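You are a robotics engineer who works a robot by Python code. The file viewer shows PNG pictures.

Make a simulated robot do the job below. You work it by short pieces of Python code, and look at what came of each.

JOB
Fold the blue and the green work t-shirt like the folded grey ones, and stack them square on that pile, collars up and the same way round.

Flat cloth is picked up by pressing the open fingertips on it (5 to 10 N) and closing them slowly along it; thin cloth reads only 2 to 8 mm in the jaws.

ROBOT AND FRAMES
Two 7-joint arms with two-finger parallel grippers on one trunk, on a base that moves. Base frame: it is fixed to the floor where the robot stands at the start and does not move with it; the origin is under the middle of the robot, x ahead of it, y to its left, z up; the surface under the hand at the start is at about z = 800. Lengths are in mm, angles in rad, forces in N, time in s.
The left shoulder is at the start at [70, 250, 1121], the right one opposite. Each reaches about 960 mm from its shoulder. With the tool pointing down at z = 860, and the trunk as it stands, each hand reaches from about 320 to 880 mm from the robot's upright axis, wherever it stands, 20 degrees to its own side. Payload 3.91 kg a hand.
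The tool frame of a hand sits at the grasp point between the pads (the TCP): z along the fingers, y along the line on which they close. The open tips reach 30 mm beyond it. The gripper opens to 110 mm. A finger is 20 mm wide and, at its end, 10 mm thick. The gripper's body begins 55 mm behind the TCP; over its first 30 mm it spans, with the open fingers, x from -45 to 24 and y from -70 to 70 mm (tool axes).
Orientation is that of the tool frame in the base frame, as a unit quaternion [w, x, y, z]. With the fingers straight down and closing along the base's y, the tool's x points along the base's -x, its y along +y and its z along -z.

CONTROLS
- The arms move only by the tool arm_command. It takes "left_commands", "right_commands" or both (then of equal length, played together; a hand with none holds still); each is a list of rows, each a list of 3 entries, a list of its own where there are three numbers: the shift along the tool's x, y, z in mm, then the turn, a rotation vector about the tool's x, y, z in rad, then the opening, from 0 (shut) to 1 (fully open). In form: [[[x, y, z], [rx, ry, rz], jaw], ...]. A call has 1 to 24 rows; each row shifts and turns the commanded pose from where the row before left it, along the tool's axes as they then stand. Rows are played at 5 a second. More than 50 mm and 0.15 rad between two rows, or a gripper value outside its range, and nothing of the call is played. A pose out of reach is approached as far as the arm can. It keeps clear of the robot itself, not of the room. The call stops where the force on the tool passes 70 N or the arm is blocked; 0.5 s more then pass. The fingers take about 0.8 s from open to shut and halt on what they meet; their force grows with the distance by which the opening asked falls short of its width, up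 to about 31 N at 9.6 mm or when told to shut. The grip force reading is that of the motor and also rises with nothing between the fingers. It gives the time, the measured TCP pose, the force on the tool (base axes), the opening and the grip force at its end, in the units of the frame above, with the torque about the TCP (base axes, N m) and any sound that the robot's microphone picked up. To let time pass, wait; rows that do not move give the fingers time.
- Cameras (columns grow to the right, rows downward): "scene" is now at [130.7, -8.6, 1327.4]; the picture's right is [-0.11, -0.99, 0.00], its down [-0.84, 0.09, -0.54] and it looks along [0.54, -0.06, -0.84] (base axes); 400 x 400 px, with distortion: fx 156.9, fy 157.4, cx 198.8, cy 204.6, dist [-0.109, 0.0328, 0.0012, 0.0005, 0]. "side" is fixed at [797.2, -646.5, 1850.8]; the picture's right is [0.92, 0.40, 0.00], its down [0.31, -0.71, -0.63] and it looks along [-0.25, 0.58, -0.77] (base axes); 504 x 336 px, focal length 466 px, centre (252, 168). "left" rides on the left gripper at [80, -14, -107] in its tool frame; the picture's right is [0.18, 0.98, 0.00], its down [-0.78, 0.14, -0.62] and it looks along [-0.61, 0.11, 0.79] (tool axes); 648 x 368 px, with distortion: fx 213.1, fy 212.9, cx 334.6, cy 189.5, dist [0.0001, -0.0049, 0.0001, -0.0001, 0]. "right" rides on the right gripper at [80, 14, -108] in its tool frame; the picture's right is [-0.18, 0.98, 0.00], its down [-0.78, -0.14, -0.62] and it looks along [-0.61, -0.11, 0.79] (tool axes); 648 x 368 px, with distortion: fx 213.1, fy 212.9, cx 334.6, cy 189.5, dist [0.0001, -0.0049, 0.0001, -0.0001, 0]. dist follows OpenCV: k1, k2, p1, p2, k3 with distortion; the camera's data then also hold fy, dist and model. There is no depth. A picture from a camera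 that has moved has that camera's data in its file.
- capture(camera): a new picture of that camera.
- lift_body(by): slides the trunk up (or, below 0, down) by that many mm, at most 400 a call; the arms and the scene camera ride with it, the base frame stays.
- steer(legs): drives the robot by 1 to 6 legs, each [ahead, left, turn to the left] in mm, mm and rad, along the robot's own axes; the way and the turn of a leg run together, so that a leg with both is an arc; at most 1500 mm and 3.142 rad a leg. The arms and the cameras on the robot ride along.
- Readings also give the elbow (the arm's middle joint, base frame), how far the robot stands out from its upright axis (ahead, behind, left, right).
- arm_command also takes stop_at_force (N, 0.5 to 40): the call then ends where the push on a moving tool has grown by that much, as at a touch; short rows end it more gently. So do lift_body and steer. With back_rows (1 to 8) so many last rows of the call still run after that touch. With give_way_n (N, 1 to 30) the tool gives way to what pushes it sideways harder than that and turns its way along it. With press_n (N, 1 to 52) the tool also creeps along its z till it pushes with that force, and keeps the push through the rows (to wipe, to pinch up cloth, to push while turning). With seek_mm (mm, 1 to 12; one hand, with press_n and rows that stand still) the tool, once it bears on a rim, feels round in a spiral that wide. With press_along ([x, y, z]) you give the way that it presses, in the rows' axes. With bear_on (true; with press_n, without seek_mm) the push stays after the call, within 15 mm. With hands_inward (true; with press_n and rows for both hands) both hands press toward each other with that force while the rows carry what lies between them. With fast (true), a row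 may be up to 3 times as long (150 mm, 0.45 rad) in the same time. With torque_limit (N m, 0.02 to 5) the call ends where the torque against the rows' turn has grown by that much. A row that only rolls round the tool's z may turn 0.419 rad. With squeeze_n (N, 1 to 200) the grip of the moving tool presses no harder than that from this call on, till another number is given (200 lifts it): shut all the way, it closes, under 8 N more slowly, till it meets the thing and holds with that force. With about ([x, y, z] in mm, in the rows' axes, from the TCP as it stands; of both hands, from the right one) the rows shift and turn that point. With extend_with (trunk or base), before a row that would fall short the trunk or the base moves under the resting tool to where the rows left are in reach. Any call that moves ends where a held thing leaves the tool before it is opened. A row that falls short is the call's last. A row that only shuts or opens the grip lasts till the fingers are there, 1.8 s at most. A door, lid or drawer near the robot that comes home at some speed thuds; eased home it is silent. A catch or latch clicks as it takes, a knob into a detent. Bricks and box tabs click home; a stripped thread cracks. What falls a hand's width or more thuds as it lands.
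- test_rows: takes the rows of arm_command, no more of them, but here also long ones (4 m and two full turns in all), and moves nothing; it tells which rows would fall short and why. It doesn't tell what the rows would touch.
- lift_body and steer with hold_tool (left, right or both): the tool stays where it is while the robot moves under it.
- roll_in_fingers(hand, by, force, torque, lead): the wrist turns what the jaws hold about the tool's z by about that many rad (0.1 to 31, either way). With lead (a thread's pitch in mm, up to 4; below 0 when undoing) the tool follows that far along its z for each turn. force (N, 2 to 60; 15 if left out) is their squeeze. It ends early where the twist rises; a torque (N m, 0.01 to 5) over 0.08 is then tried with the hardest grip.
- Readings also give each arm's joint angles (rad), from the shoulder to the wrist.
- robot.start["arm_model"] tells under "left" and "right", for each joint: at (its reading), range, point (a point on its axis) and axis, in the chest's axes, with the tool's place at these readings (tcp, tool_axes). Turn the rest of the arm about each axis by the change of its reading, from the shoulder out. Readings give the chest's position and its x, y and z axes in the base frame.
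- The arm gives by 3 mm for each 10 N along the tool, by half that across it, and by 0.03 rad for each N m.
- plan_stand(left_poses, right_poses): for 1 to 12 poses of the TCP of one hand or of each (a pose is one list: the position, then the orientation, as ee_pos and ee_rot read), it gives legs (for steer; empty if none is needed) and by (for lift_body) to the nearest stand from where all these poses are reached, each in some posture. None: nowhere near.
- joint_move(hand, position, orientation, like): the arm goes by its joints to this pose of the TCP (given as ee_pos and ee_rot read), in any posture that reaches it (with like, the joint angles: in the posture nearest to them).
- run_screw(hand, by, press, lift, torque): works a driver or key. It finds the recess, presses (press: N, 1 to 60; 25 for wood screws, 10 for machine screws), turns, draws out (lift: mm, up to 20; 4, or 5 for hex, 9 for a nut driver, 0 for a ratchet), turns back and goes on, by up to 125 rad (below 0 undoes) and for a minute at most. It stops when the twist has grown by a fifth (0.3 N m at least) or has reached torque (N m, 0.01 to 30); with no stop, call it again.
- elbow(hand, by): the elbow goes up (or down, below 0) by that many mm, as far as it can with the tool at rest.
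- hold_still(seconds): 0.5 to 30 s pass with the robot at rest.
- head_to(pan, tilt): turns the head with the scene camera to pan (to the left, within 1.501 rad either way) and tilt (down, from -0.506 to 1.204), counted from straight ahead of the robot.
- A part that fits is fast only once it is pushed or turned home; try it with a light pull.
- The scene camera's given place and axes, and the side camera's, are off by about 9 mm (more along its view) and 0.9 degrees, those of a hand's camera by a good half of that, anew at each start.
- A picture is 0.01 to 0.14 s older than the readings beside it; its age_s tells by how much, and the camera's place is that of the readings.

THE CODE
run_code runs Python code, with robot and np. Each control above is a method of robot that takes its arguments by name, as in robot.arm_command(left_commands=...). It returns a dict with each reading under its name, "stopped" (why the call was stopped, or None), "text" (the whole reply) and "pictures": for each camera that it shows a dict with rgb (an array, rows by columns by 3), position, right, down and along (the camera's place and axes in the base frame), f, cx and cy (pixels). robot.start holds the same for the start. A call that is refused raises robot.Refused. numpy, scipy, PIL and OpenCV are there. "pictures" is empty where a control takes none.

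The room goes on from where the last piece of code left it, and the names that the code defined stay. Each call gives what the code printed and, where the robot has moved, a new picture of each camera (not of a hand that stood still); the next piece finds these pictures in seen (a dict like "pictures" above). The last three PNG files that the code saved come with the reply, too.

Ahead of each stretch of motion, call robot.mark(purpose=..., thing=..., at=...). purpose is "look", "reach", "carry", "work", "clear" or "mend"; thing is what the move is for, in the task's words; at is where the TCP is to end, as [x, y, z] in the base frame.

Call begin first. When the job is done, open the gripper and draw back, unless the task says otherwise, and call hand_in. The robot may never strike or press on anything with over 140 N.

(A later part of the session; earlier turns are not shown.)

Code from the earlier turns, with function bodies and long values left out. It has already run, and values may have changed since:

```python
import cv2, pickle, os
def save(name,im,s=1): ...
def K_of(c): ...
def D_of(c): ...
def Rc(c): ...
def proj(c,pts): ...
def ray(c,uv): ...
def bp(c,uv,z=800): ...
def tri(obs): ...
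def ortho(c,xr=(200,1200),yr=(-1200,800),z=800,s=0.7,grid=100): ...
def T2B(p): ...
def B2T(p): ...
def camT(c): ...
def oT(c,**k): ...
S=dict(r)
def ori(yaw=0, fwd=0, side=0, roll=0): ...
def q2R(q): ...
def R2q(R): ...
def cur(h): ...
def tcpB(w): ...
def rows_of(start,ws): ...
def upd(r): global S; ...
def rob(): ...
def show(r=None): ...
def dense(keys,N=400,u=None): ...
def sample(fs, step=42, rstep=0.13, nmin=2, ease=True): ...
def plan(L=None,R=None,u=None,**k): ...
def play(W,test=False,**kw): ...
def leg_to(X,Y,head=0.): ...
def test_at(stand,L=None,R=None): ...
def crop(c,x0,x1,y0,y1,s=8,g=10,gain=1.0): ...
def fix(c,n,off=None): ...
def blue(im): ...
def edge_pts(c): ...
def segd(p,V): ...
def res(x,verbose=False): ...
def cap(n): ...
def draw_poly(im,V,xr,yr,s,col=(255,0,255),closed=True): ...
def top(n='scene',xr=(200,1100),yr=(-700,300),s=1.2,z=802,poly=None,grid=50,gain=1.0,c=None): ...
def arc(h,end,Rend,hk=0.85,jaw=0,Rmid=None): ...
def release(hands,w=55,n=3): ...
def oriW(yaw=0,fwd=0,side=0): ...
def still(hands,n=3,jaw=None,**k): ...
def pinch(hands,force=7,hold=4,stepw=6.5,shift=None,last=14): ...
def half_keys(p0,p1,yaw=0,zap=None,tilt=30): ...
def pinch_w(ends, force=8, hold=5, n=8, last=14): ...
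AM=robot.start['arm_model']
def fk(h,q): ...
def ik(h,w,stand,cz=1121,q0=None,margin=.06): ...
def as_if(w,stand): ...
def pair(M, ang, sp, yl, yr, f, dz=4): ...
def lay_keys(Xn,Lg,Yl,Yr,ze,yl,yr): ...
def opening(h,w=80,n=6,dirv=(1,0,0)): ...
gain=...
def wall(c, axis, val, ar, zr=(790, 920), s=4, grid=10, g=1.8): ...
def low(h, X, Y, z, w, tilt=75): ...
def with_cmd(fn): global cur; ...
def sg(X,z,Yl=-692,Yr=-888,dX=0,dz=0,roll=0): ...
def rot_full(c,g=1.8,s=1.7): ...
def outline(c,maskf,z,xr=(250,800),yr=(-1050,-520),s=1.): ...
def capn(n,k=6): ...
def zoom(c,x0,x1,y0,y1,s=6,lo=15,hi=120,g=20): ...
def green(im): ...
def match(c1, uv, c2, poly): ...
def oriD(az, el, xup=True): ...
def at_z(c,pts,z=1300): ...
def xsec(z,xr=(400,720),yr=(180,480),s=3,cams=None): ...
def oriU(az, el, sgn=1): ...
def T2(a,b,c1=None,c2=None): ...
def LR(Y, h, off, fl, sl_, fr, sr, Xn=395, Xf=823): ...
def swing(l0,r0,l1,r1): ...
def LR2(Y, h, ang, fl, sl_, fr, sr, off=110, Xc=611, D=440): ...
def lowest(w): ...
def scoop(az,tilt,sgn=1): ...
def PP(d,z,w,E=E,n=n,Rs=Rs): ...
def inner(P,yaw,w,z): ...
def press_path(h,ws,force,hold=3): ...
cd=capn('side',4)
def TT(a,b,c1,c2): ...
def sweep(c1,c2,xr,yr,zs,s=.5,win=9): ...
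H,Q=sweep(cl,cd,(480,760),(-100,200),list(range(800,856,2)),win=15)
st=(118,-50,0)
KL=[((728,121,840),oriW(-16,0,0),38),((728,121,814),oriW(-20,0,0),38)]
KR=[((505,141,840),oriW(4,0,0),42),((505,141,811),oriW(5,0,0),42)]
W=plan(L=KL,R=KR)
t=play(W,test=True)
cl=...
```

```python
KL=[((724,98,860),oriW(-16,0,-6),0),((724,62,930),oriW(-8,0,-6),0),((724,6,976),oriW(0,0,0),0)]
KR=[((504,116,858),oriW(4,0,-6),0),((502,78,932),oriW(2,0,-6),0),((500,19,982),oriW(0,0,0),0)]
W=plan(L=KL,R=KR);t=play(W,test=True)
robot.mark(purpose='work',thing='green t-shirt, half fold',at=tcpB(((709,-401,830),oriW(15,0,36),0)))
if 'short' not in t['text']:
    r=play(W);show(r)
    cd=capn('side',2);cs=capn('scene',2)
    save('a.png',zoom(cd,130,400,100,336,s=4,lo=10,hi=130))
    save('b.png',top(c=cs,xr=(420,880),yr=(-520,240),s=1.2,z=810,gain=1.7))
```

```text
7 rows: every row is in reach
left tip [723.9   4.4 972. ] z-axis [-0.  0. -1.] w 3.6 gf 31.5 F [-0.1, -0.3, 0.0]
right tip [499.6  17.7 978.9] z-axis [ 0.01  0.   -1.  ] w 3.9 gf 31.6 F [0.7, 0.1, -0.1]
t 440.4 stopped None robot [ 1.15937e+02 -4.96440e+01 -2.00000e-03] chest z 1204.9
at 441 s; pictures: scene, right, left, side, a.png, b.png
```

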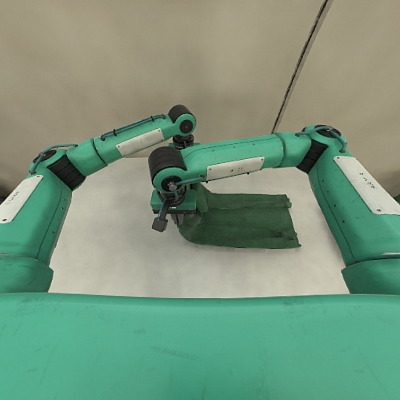

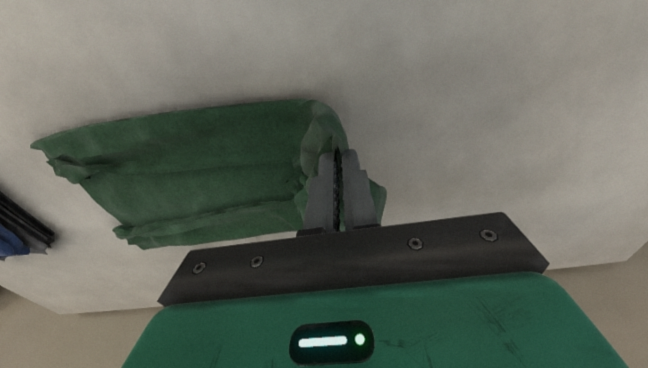

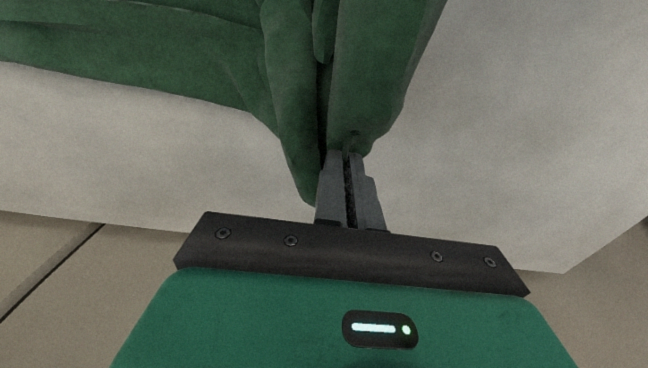

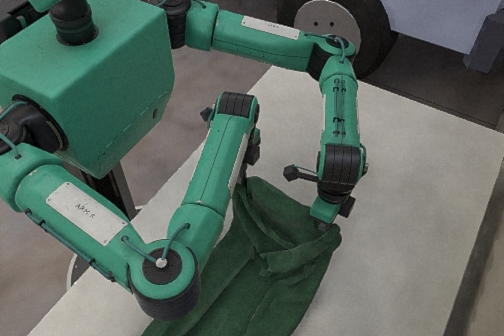

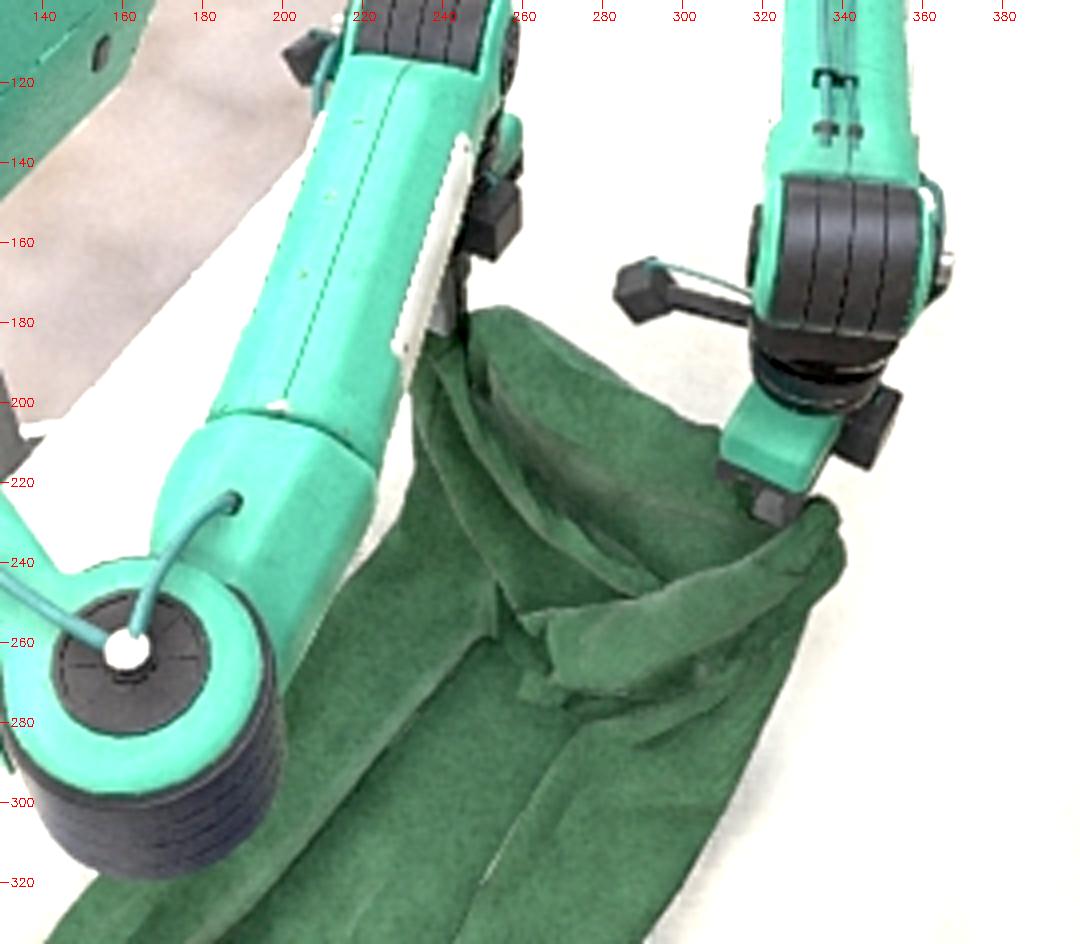

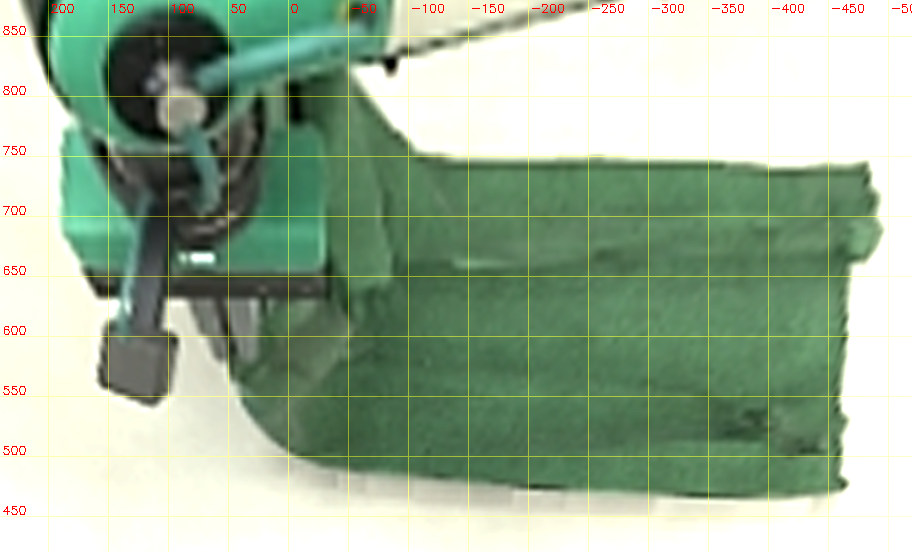

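```python
r=upd(robot.steer(legs=[leg_to(110,-358,0)]));show(r)
KL=[((714,-355,905),oriW(6,0,18),0),((711,-388,848),oriW(12,0,32),0)]
KR=[((492,-352,907),oriW(-3,0,18),0),((490,-391,845),oriW(-6,0,33),0)]
W=plan(L=KL,R=KR);t=play(W,test=True)
if 'short' not in t['text'] and not r['stopped']:
    r=play(W);show(r)
    cd=capn('side',3);cs=capn('scene',4);cl=capn('left',3);cr=capn('right',3)
    save('a.png',np.hstack([top(c=c,xr=(420,820),yr=(-540,-60),s=1.8,z=815,gain=1.7) for c in(cs,cd)]))
    save('b.png',np.hstack([zoom(cl,200,560,0,230,s=2.5,lo=5,hi=100),zoom(cr,200,560,0,230,s=2.5,lo=5,hi=100)]))
```

```text
left tip [ 717.3 -302.6  971.5] z-axis [-0.  0. -1.] w 3.6 gf 30.9 F [0.3, -0.3, -0.2]
right tip [ 492.9 -289.9  979.2] z-axis [ 0.01  0.   -1.  ] w 3.9 gf 31.1 F [0.6, -0.1, -0.2]
t 443.5 stopped None robot [ 1.09444e+02 -3.56030e+02 -9.00000e-03] chest z 1205.0
6 rows: every row is in reach
left tip [ 711.8 -386.8  847.4] z-axis [ 0.    0.53 -0.85] w 3.2 gf 31.2 F [0.4, 0.5, -0.5]
right tip [ 489.6 -389.9  844.7] z-axis [ 0.    0.54 -0.84] w 3.7 gf 30.7 F [0.5, -0.3, 0.3]
t 446.0 stopped None robot [ 1.09444e+02 -3.56030e+02 -9.00000e-03] chest z 1204.9
at 447 s; pictures: scene, right, left, side, a.png, b.png
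```

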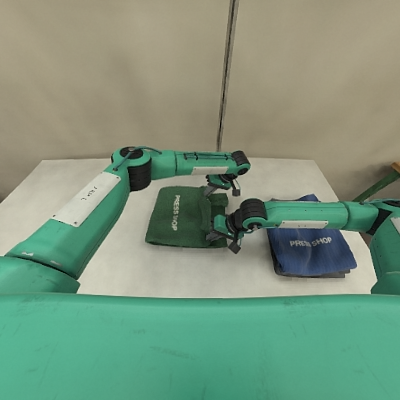

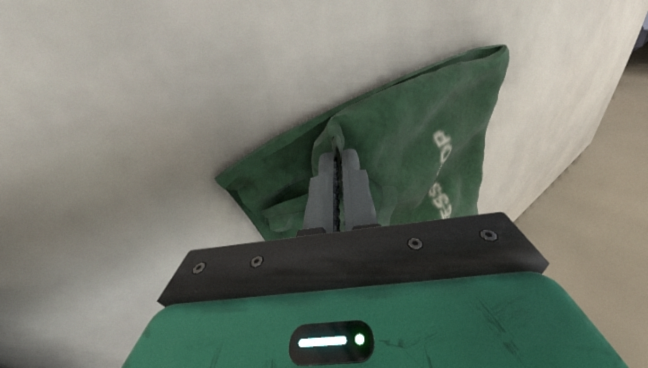

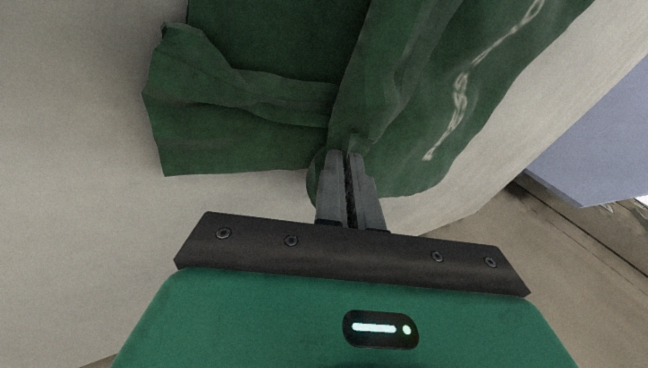

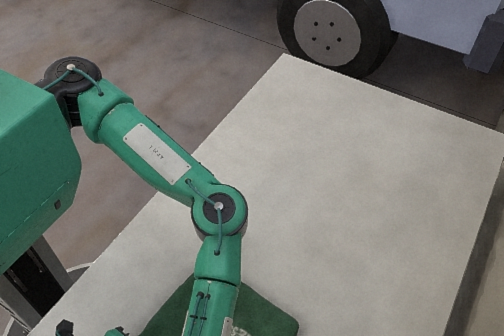

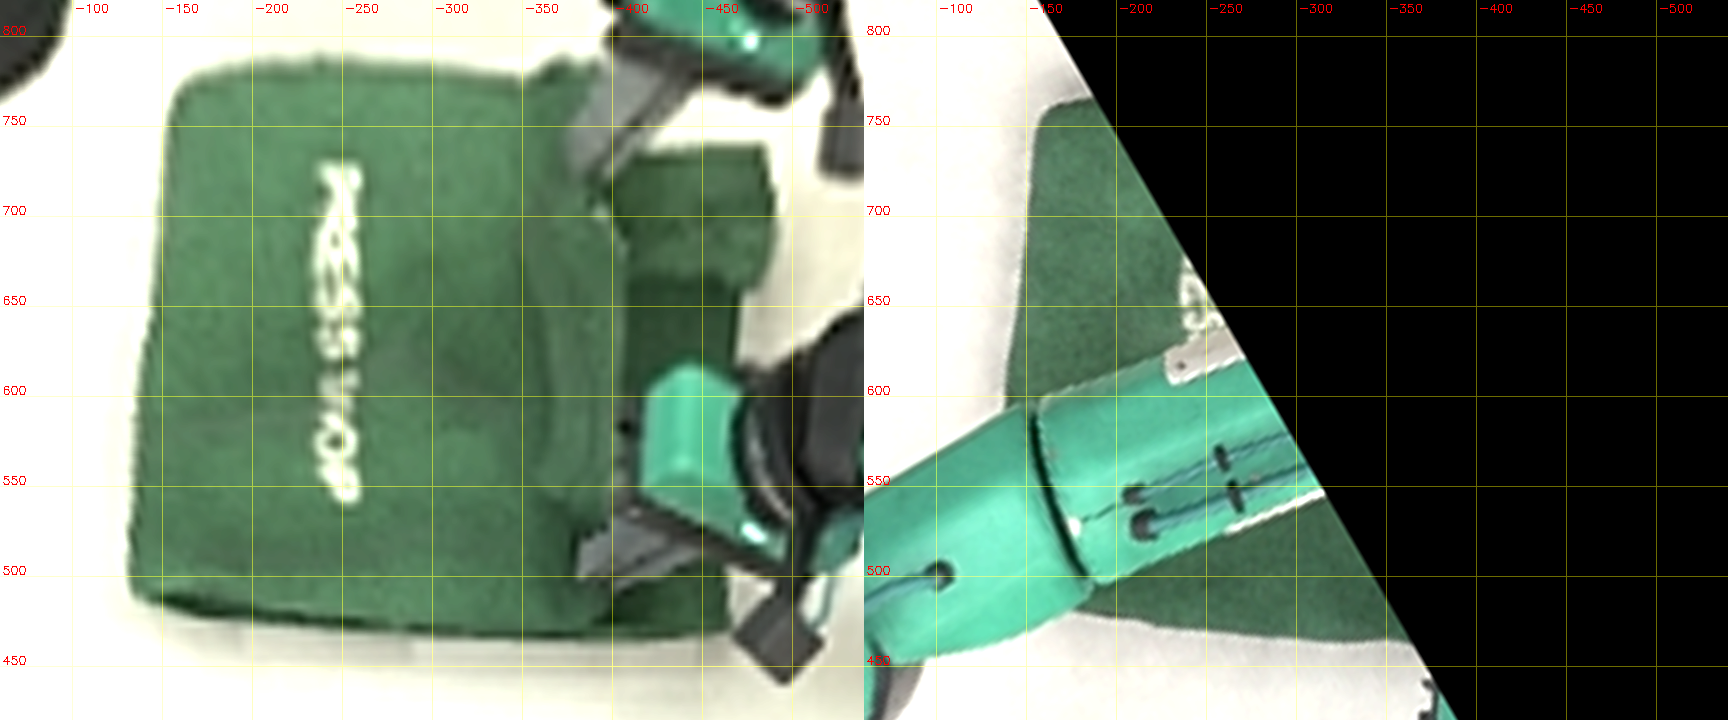

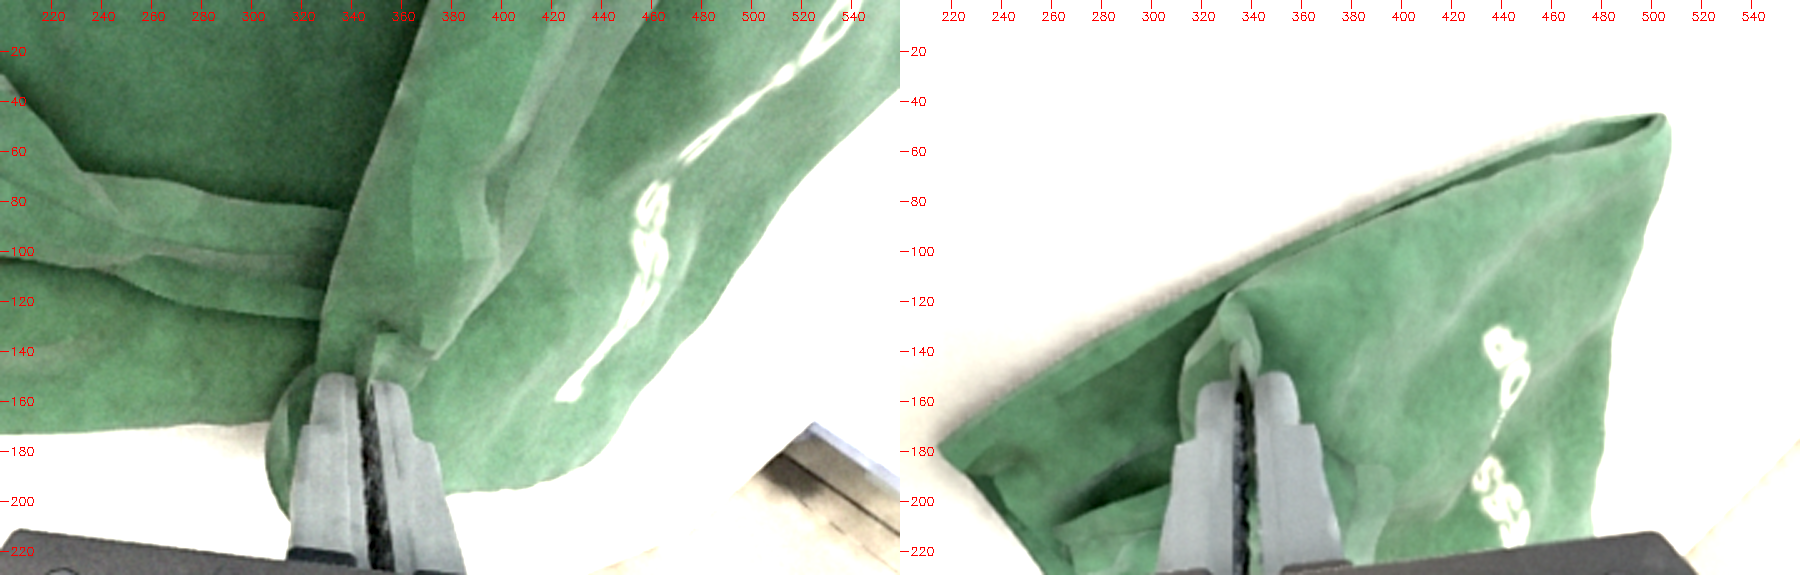

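```python
KL=[((701,-402,833),oriW(12,0,37),0)];KR=[((487,-417,829),oriW(-6,0,40),0)]
W=plan(L=KL,R=KR,step=10);t=play(W,test=True)
if 'short' not in t['text']:
    r=play(W);show(r)
    cd=capn('side',3);cs=capn('scene',4);cl=capn('left',3);cr=capn('right',3)
    save('a.png',np.hstack([top(c=cs,xr=(420,820),yr=(-540,-60),s=1.8,z=z,gain=1.7) for z in(805,832)]))
    save('b.png',np.hstack([zoom(cl,200,560,0,230,s=2.5,lo=5,hi=100),zoom(cr,200,560,0,230,s=2.5,lo=5,hi=100)]))
```

```text
5 rows: every row is in reach
left tip [ 700.4 -402.6  833.4] z-axis [-0.   0.6 -0.8] w 3.2 gf 31.0 F [0.5, 0.5, -0.4]
right tip [ 486.4 -416.6  829.4] z-axis [-0.    0.65 -0.76] w 3.7 gf 31.3 F [0.7, 0.6, 0.5]
t 449.8 stopped None robot [ 1.09444e+02 -3.56030e+02 -9.00000e-03] chest z 1204.9
at 451 s; pictures: scene, right, left, side, a.png, b.png
```

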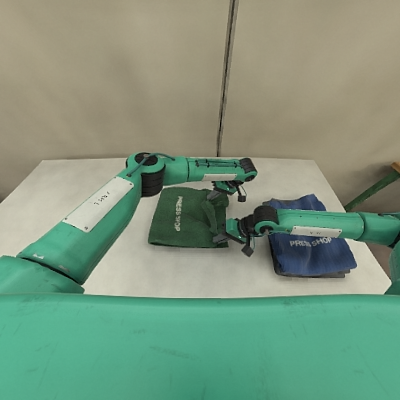

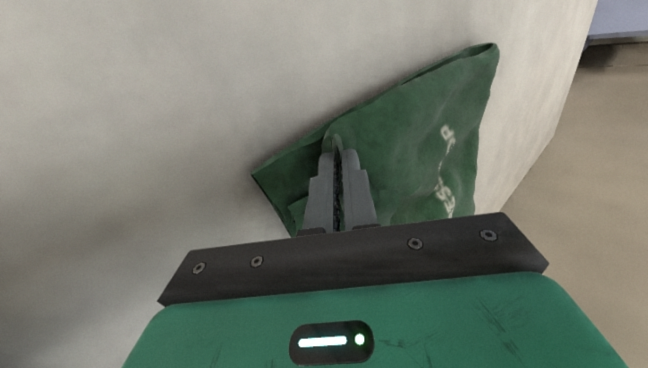

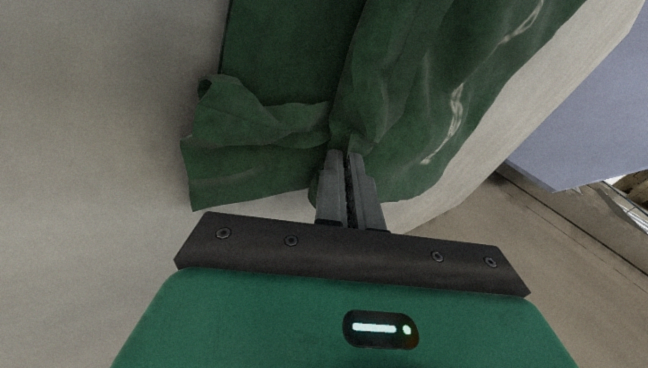

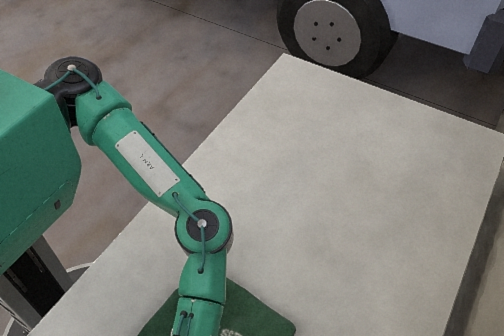

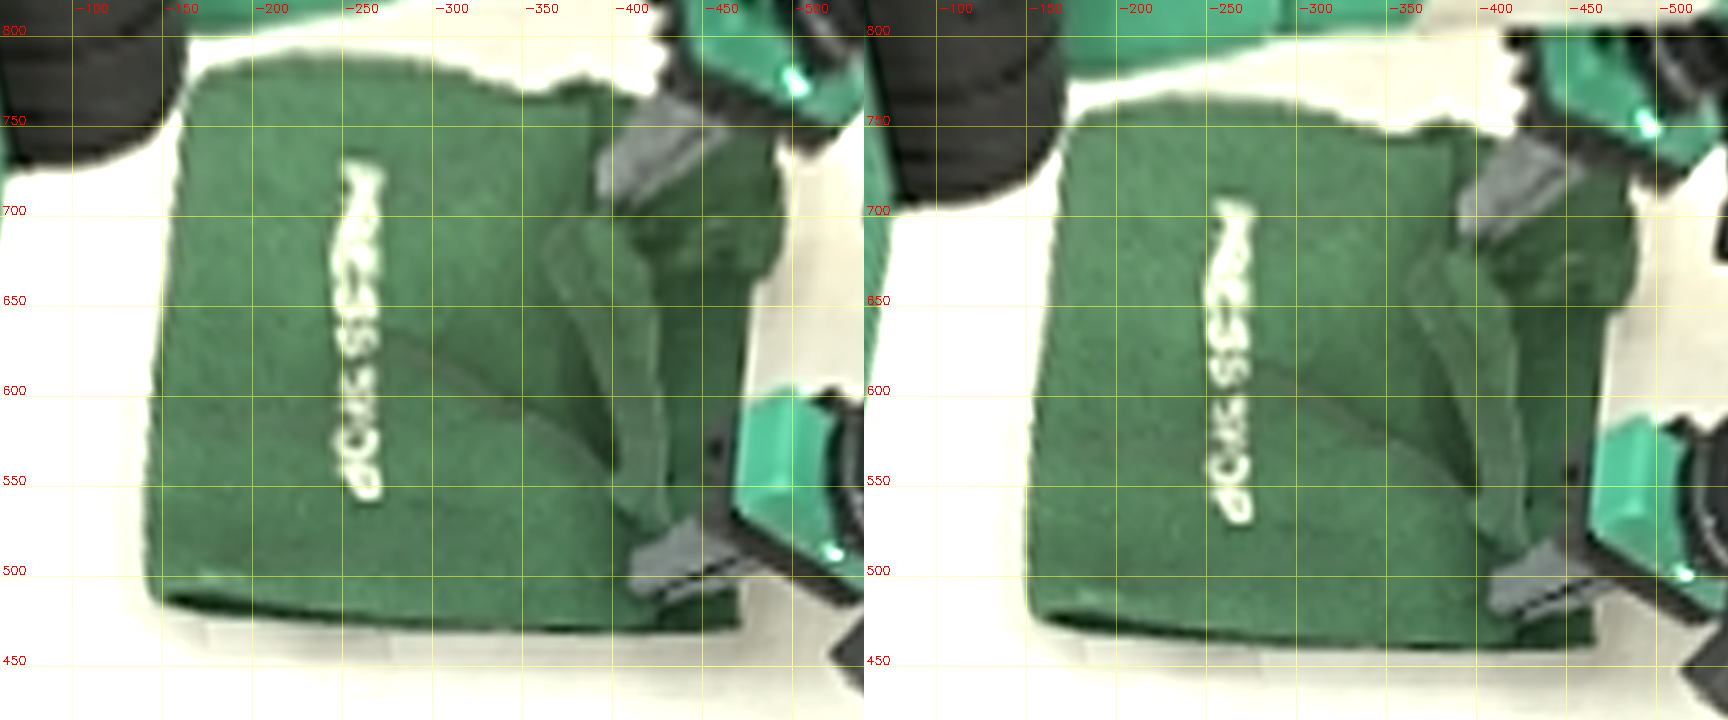

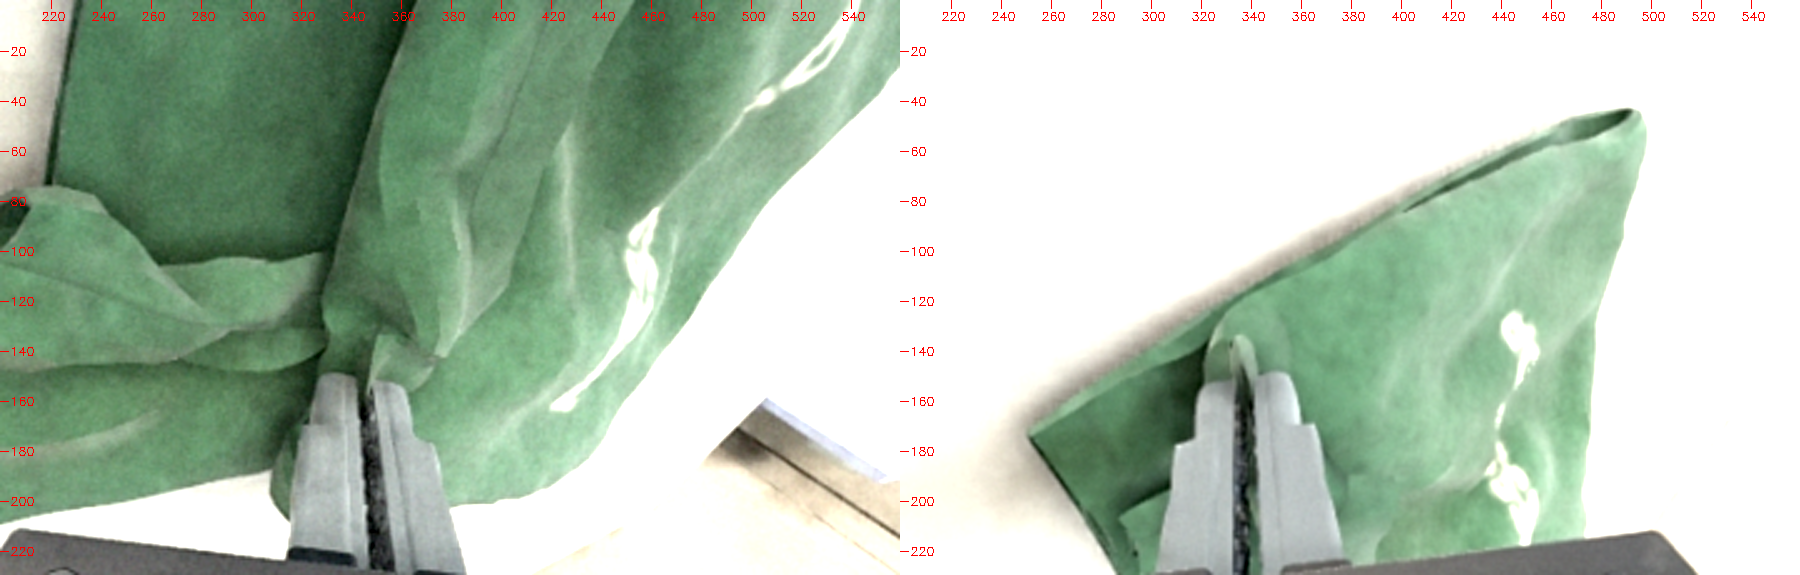

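```python
import inspect
print(cur('left'), cur('right'), rob())
```

```text
(array([ 700.37415823, -402.5699054 ,  833.39420209]), array([[-0.97831116, -0.20709481, -0.00436053],
       [-0.16760601,  0.7790462 ,  0.60414836],
       [-0.12171893,  0.59177593, -0.79685993]]), 0.0) (array([ 486.40969543, -416.64179748,  829.40418097]), array([[-0.99421213,  0.10741676, -0.00196995],
       [ 0.08071459,  0.75891638,  0.64616645],
       [ 0.07090413,  0.64226752, -0.76319397]]), 0.0) [ 1.09443805e+02 -3.56029807e+02 -9.00000000e-03]
at 451 s; pictures: none, as the robot has not moved
```

```python
cs=cap('scene');cd=cap('side');cl=cap('left');cr=cap('right')
save('a.png',np.hstack([top(c=cs,xr=(400,850),yr=(-600,-80),s=1.6,z=825,gain=1.4)]),1)
save('b.png',np.vstack([gain(cl['rgb'],1.5),gain(cr['rgb'],1.5)]),1.5)
save('c.png',cs['rgb'],2.5)
```

```text
at 456 s; pictures: a.png, b.png, c.png
```

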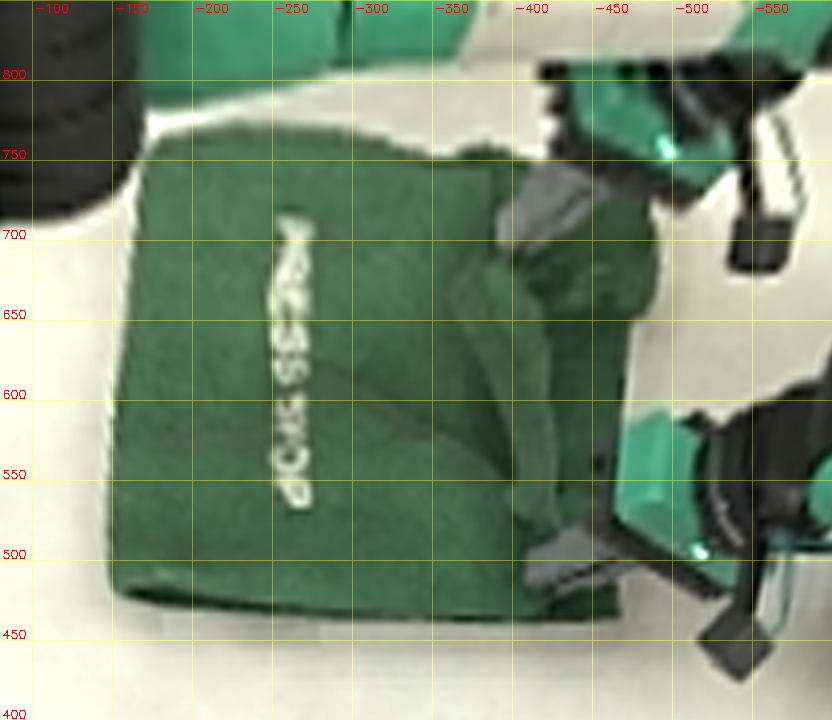

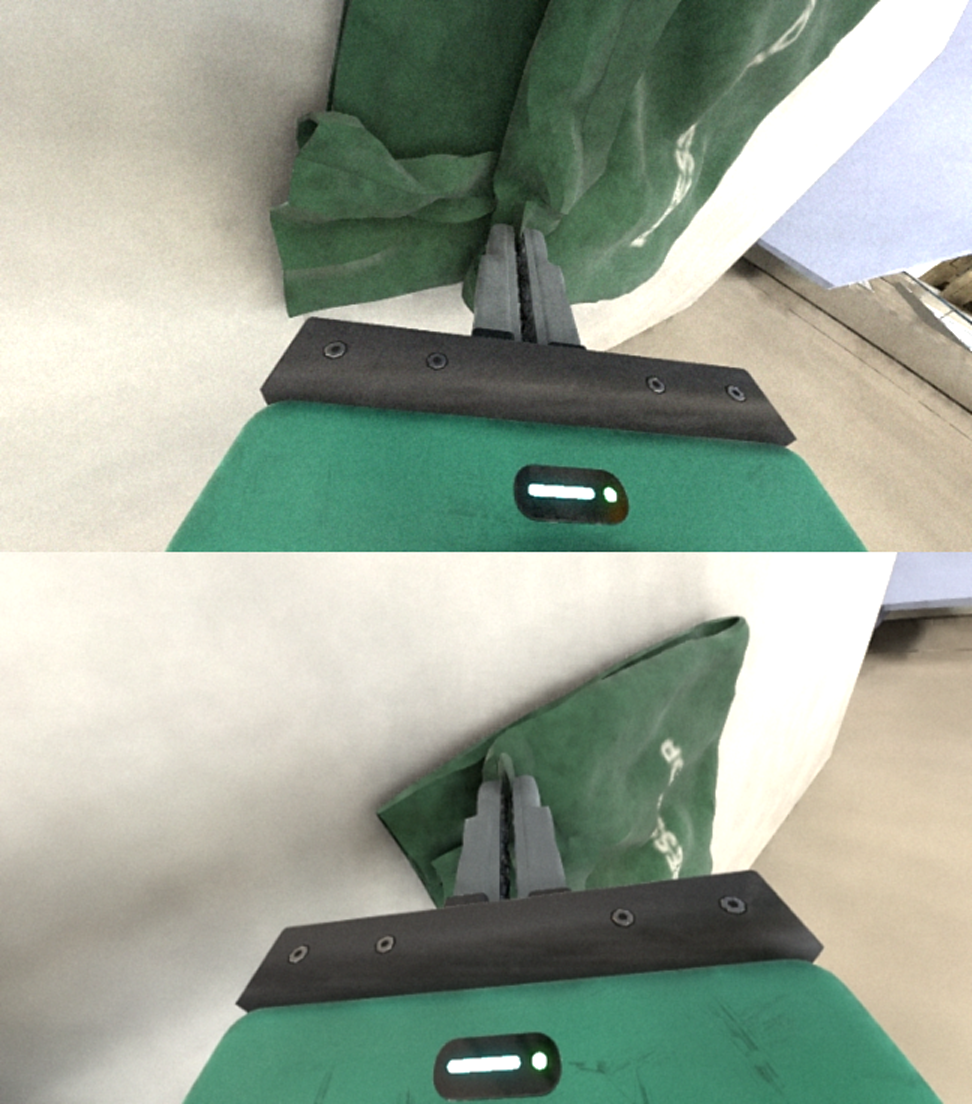

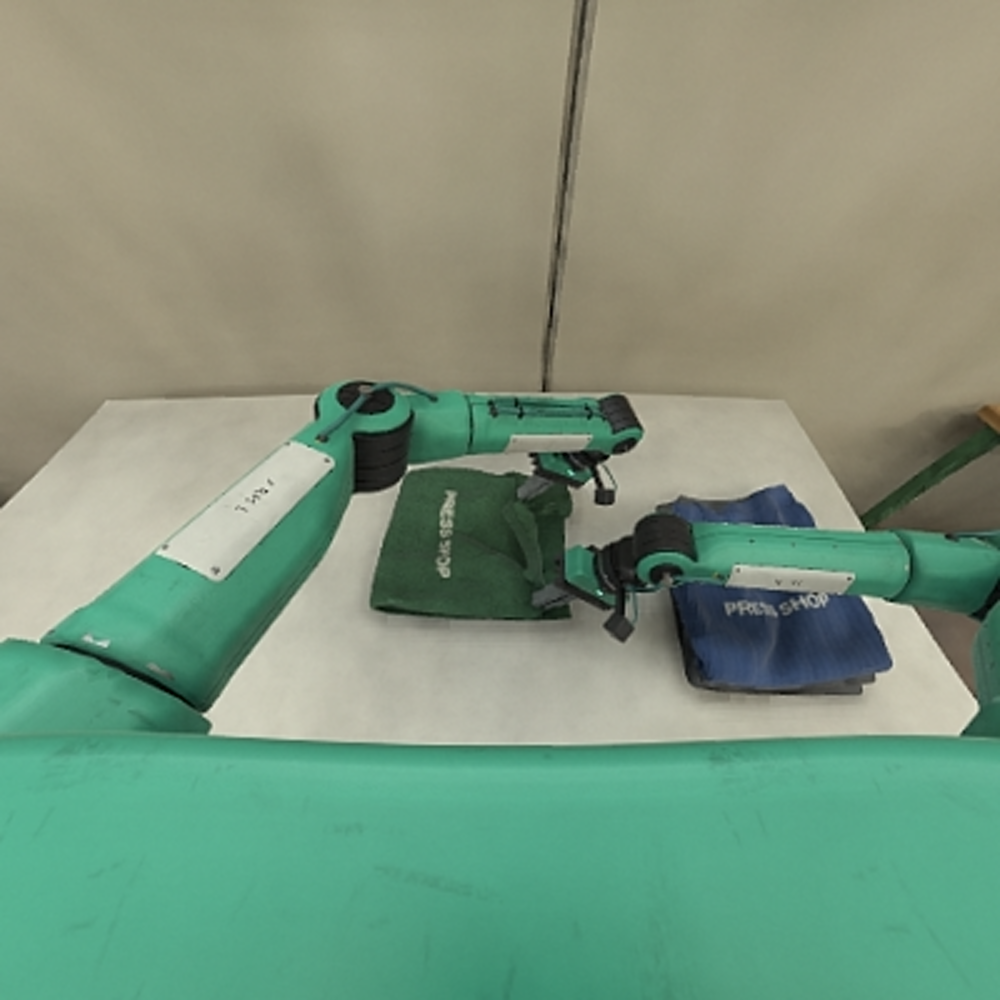

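```python
pl,Rl,_=cur('left');pr,Rr,_=cur('right')
Lk=[(pl+[0,-6,3],Rl,14),(pl+[0,-24,4],Rl,26),(pl+[0,-48,10],oriW(12,0,33),28),(pl+[0,-52,55],oriW(10,0,22),34),(np.array([690,-420,960]),oriW(5,0,5),45)]
Rk=[(pr+[0,-6,3],Rr,14),(pr+[0,-24,4],Rr,26),(pr+[0,-50,10],oriW(-6,0,38),28),(pr+[0,-60,58],oriW(-5,0,26),34),(np.array([490,-440,960]),oriW(-5,0,5),45)]
W=plan(L=Lk,R=Rk,step=14)
t=play(W,test=True)
print([lowest(w) for w in W['left']],[lowest(w) for w in W['right']])
print(S['left_joint angles'],S['right_joint angles'])
print(AM['left']['range'],AM['right']['range'])
```

```text
15 rows: every row is in reach
[860, 860, 864, 870, 887, 904, 921, 940, 957, 974, 990, 1005, 1019, 1032, 1038] [849, 850, 853, 859, 877, 896, 914, 933, 952, 970, 987, 1003, 1018, 1032, 1038]
[1.365, -0.206, -1.84, 0.984, 1.312, -1.885, 1.44] [1.025, 0.916, -1.628, 2.25, -1.967, 0.724, -1.742]
[[-1.15192, 2.96706], [-0.40143, 2.56563], [-2.56563, 2.56563], [0.03491, 2.51327], [-2.86234, 2.86234], [-2.00713, 2.00713], [-3.00197, 3.00197]] [[-1.15192, 2.96706], [-0.40143, 2.56563], [-2.56563, 2.56563], [0.03491, 2.51327], [-2.86234, 2.86234], [-2.00713, 2.00713], [-3.00197, 3.00197]]
at 460 s; pictures: scene, side
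```

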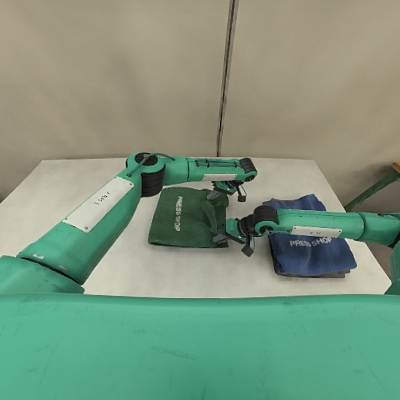

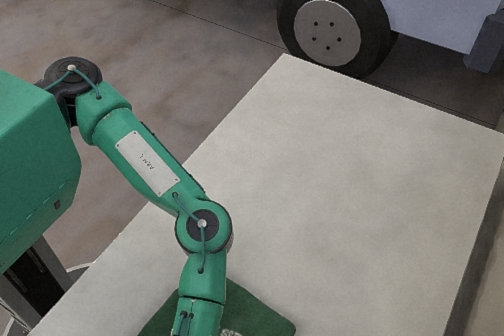

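```python
robot.mark(purpose='clear',thing='green t-shirt',at=tcpB(Rk[3]))
W=plan(L=Lk[:4],R=Rk[:4],step=12)
r=play(W);show(r)
cs=cap('scene');cl=cap('left');cr=cap('right')
save('a.png',np.hstack([top(c=cs,xr=(400,850),yr=(-600,-80),s=1.6,z=825,gain=1.4)]),1)
save('b.png',np.vstack([gain(cl['rgb'],1.5),gain(cr['rgb'],1.5)]),1.5)
```

```text
left tip [ 700.5 -453.8  888.6] z-axis [ 0.    0.37 -0.93] w 32.6 gf 0.1 F [0.4, 0.0, -0.2]
right tip [ 487.3 -476.3  887.4] z-axis [-0.    0.43 -0.9 ] w 32.8 gf 0.0 F [0.2, 0.0, 0.1]
t 462.2 stopped None robot [ 1.09444e+02 -3.56030e+02 -9.00000e-03] chest z 1204.8
at 462 s; pictures: scene, right, left, side, a.png, b.png
```

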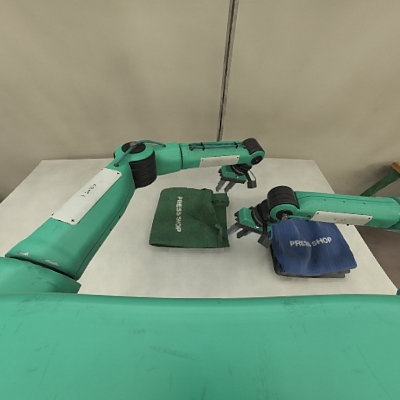

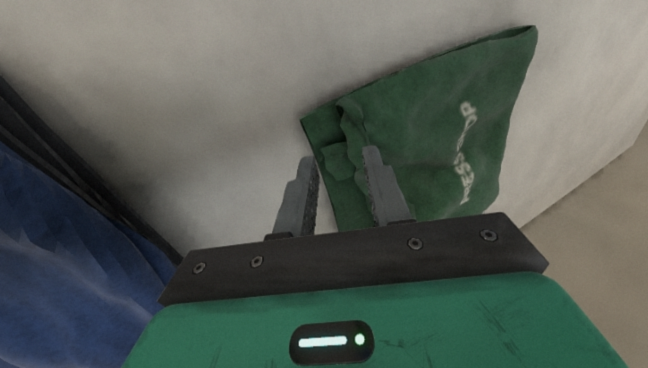

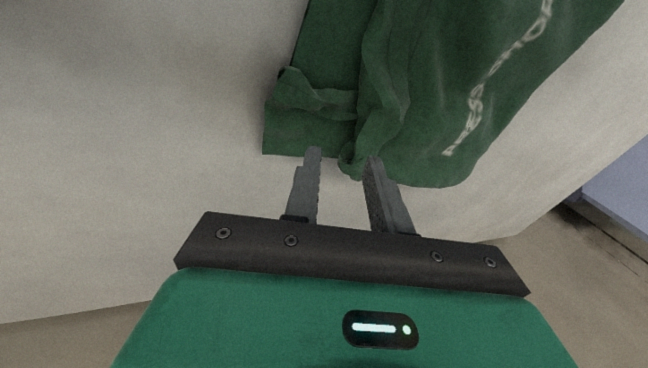

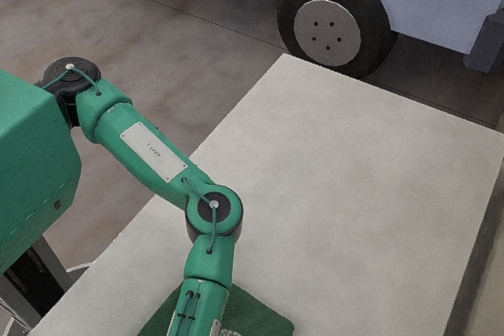

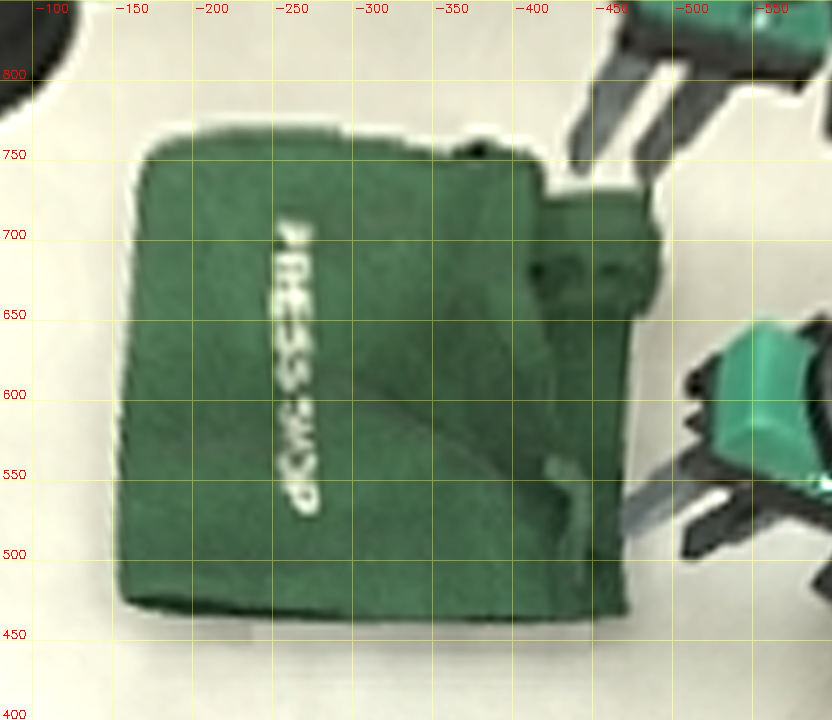

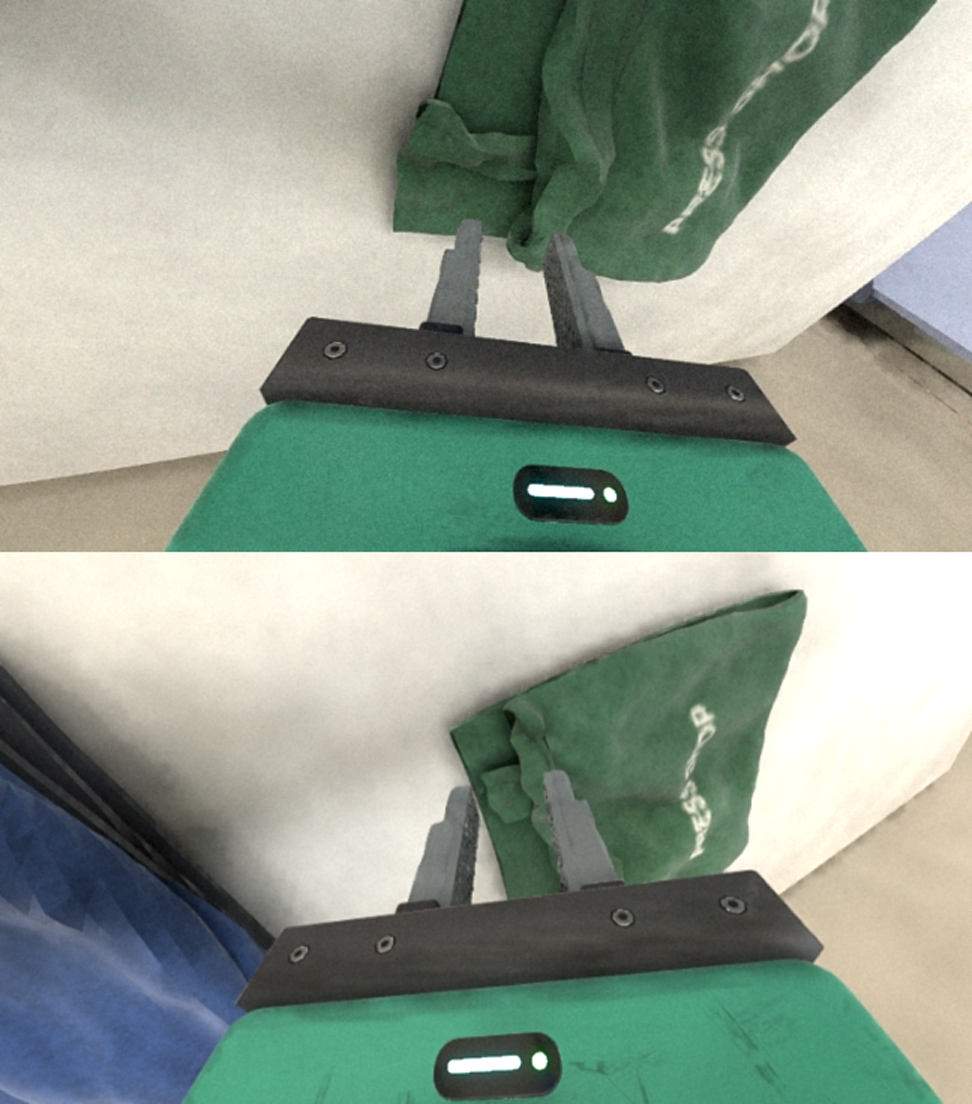

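```python
cl=capn('left',4);cr=capn('right',4);cs=capn('scene',4)
save('a.png',zoom(cl,250,480,0,200,s=5,lo=10,hi=110),1)
save('b.png',zoom(cr,290,550,10,240,s=4,lo=10,hi=110),1)
save('c.png',zoom(cs,140,245,178,258,s=10,lo=10,hi=120),1)
```

```text
at 462 s; pictures: a.png, b.png, c.png
```

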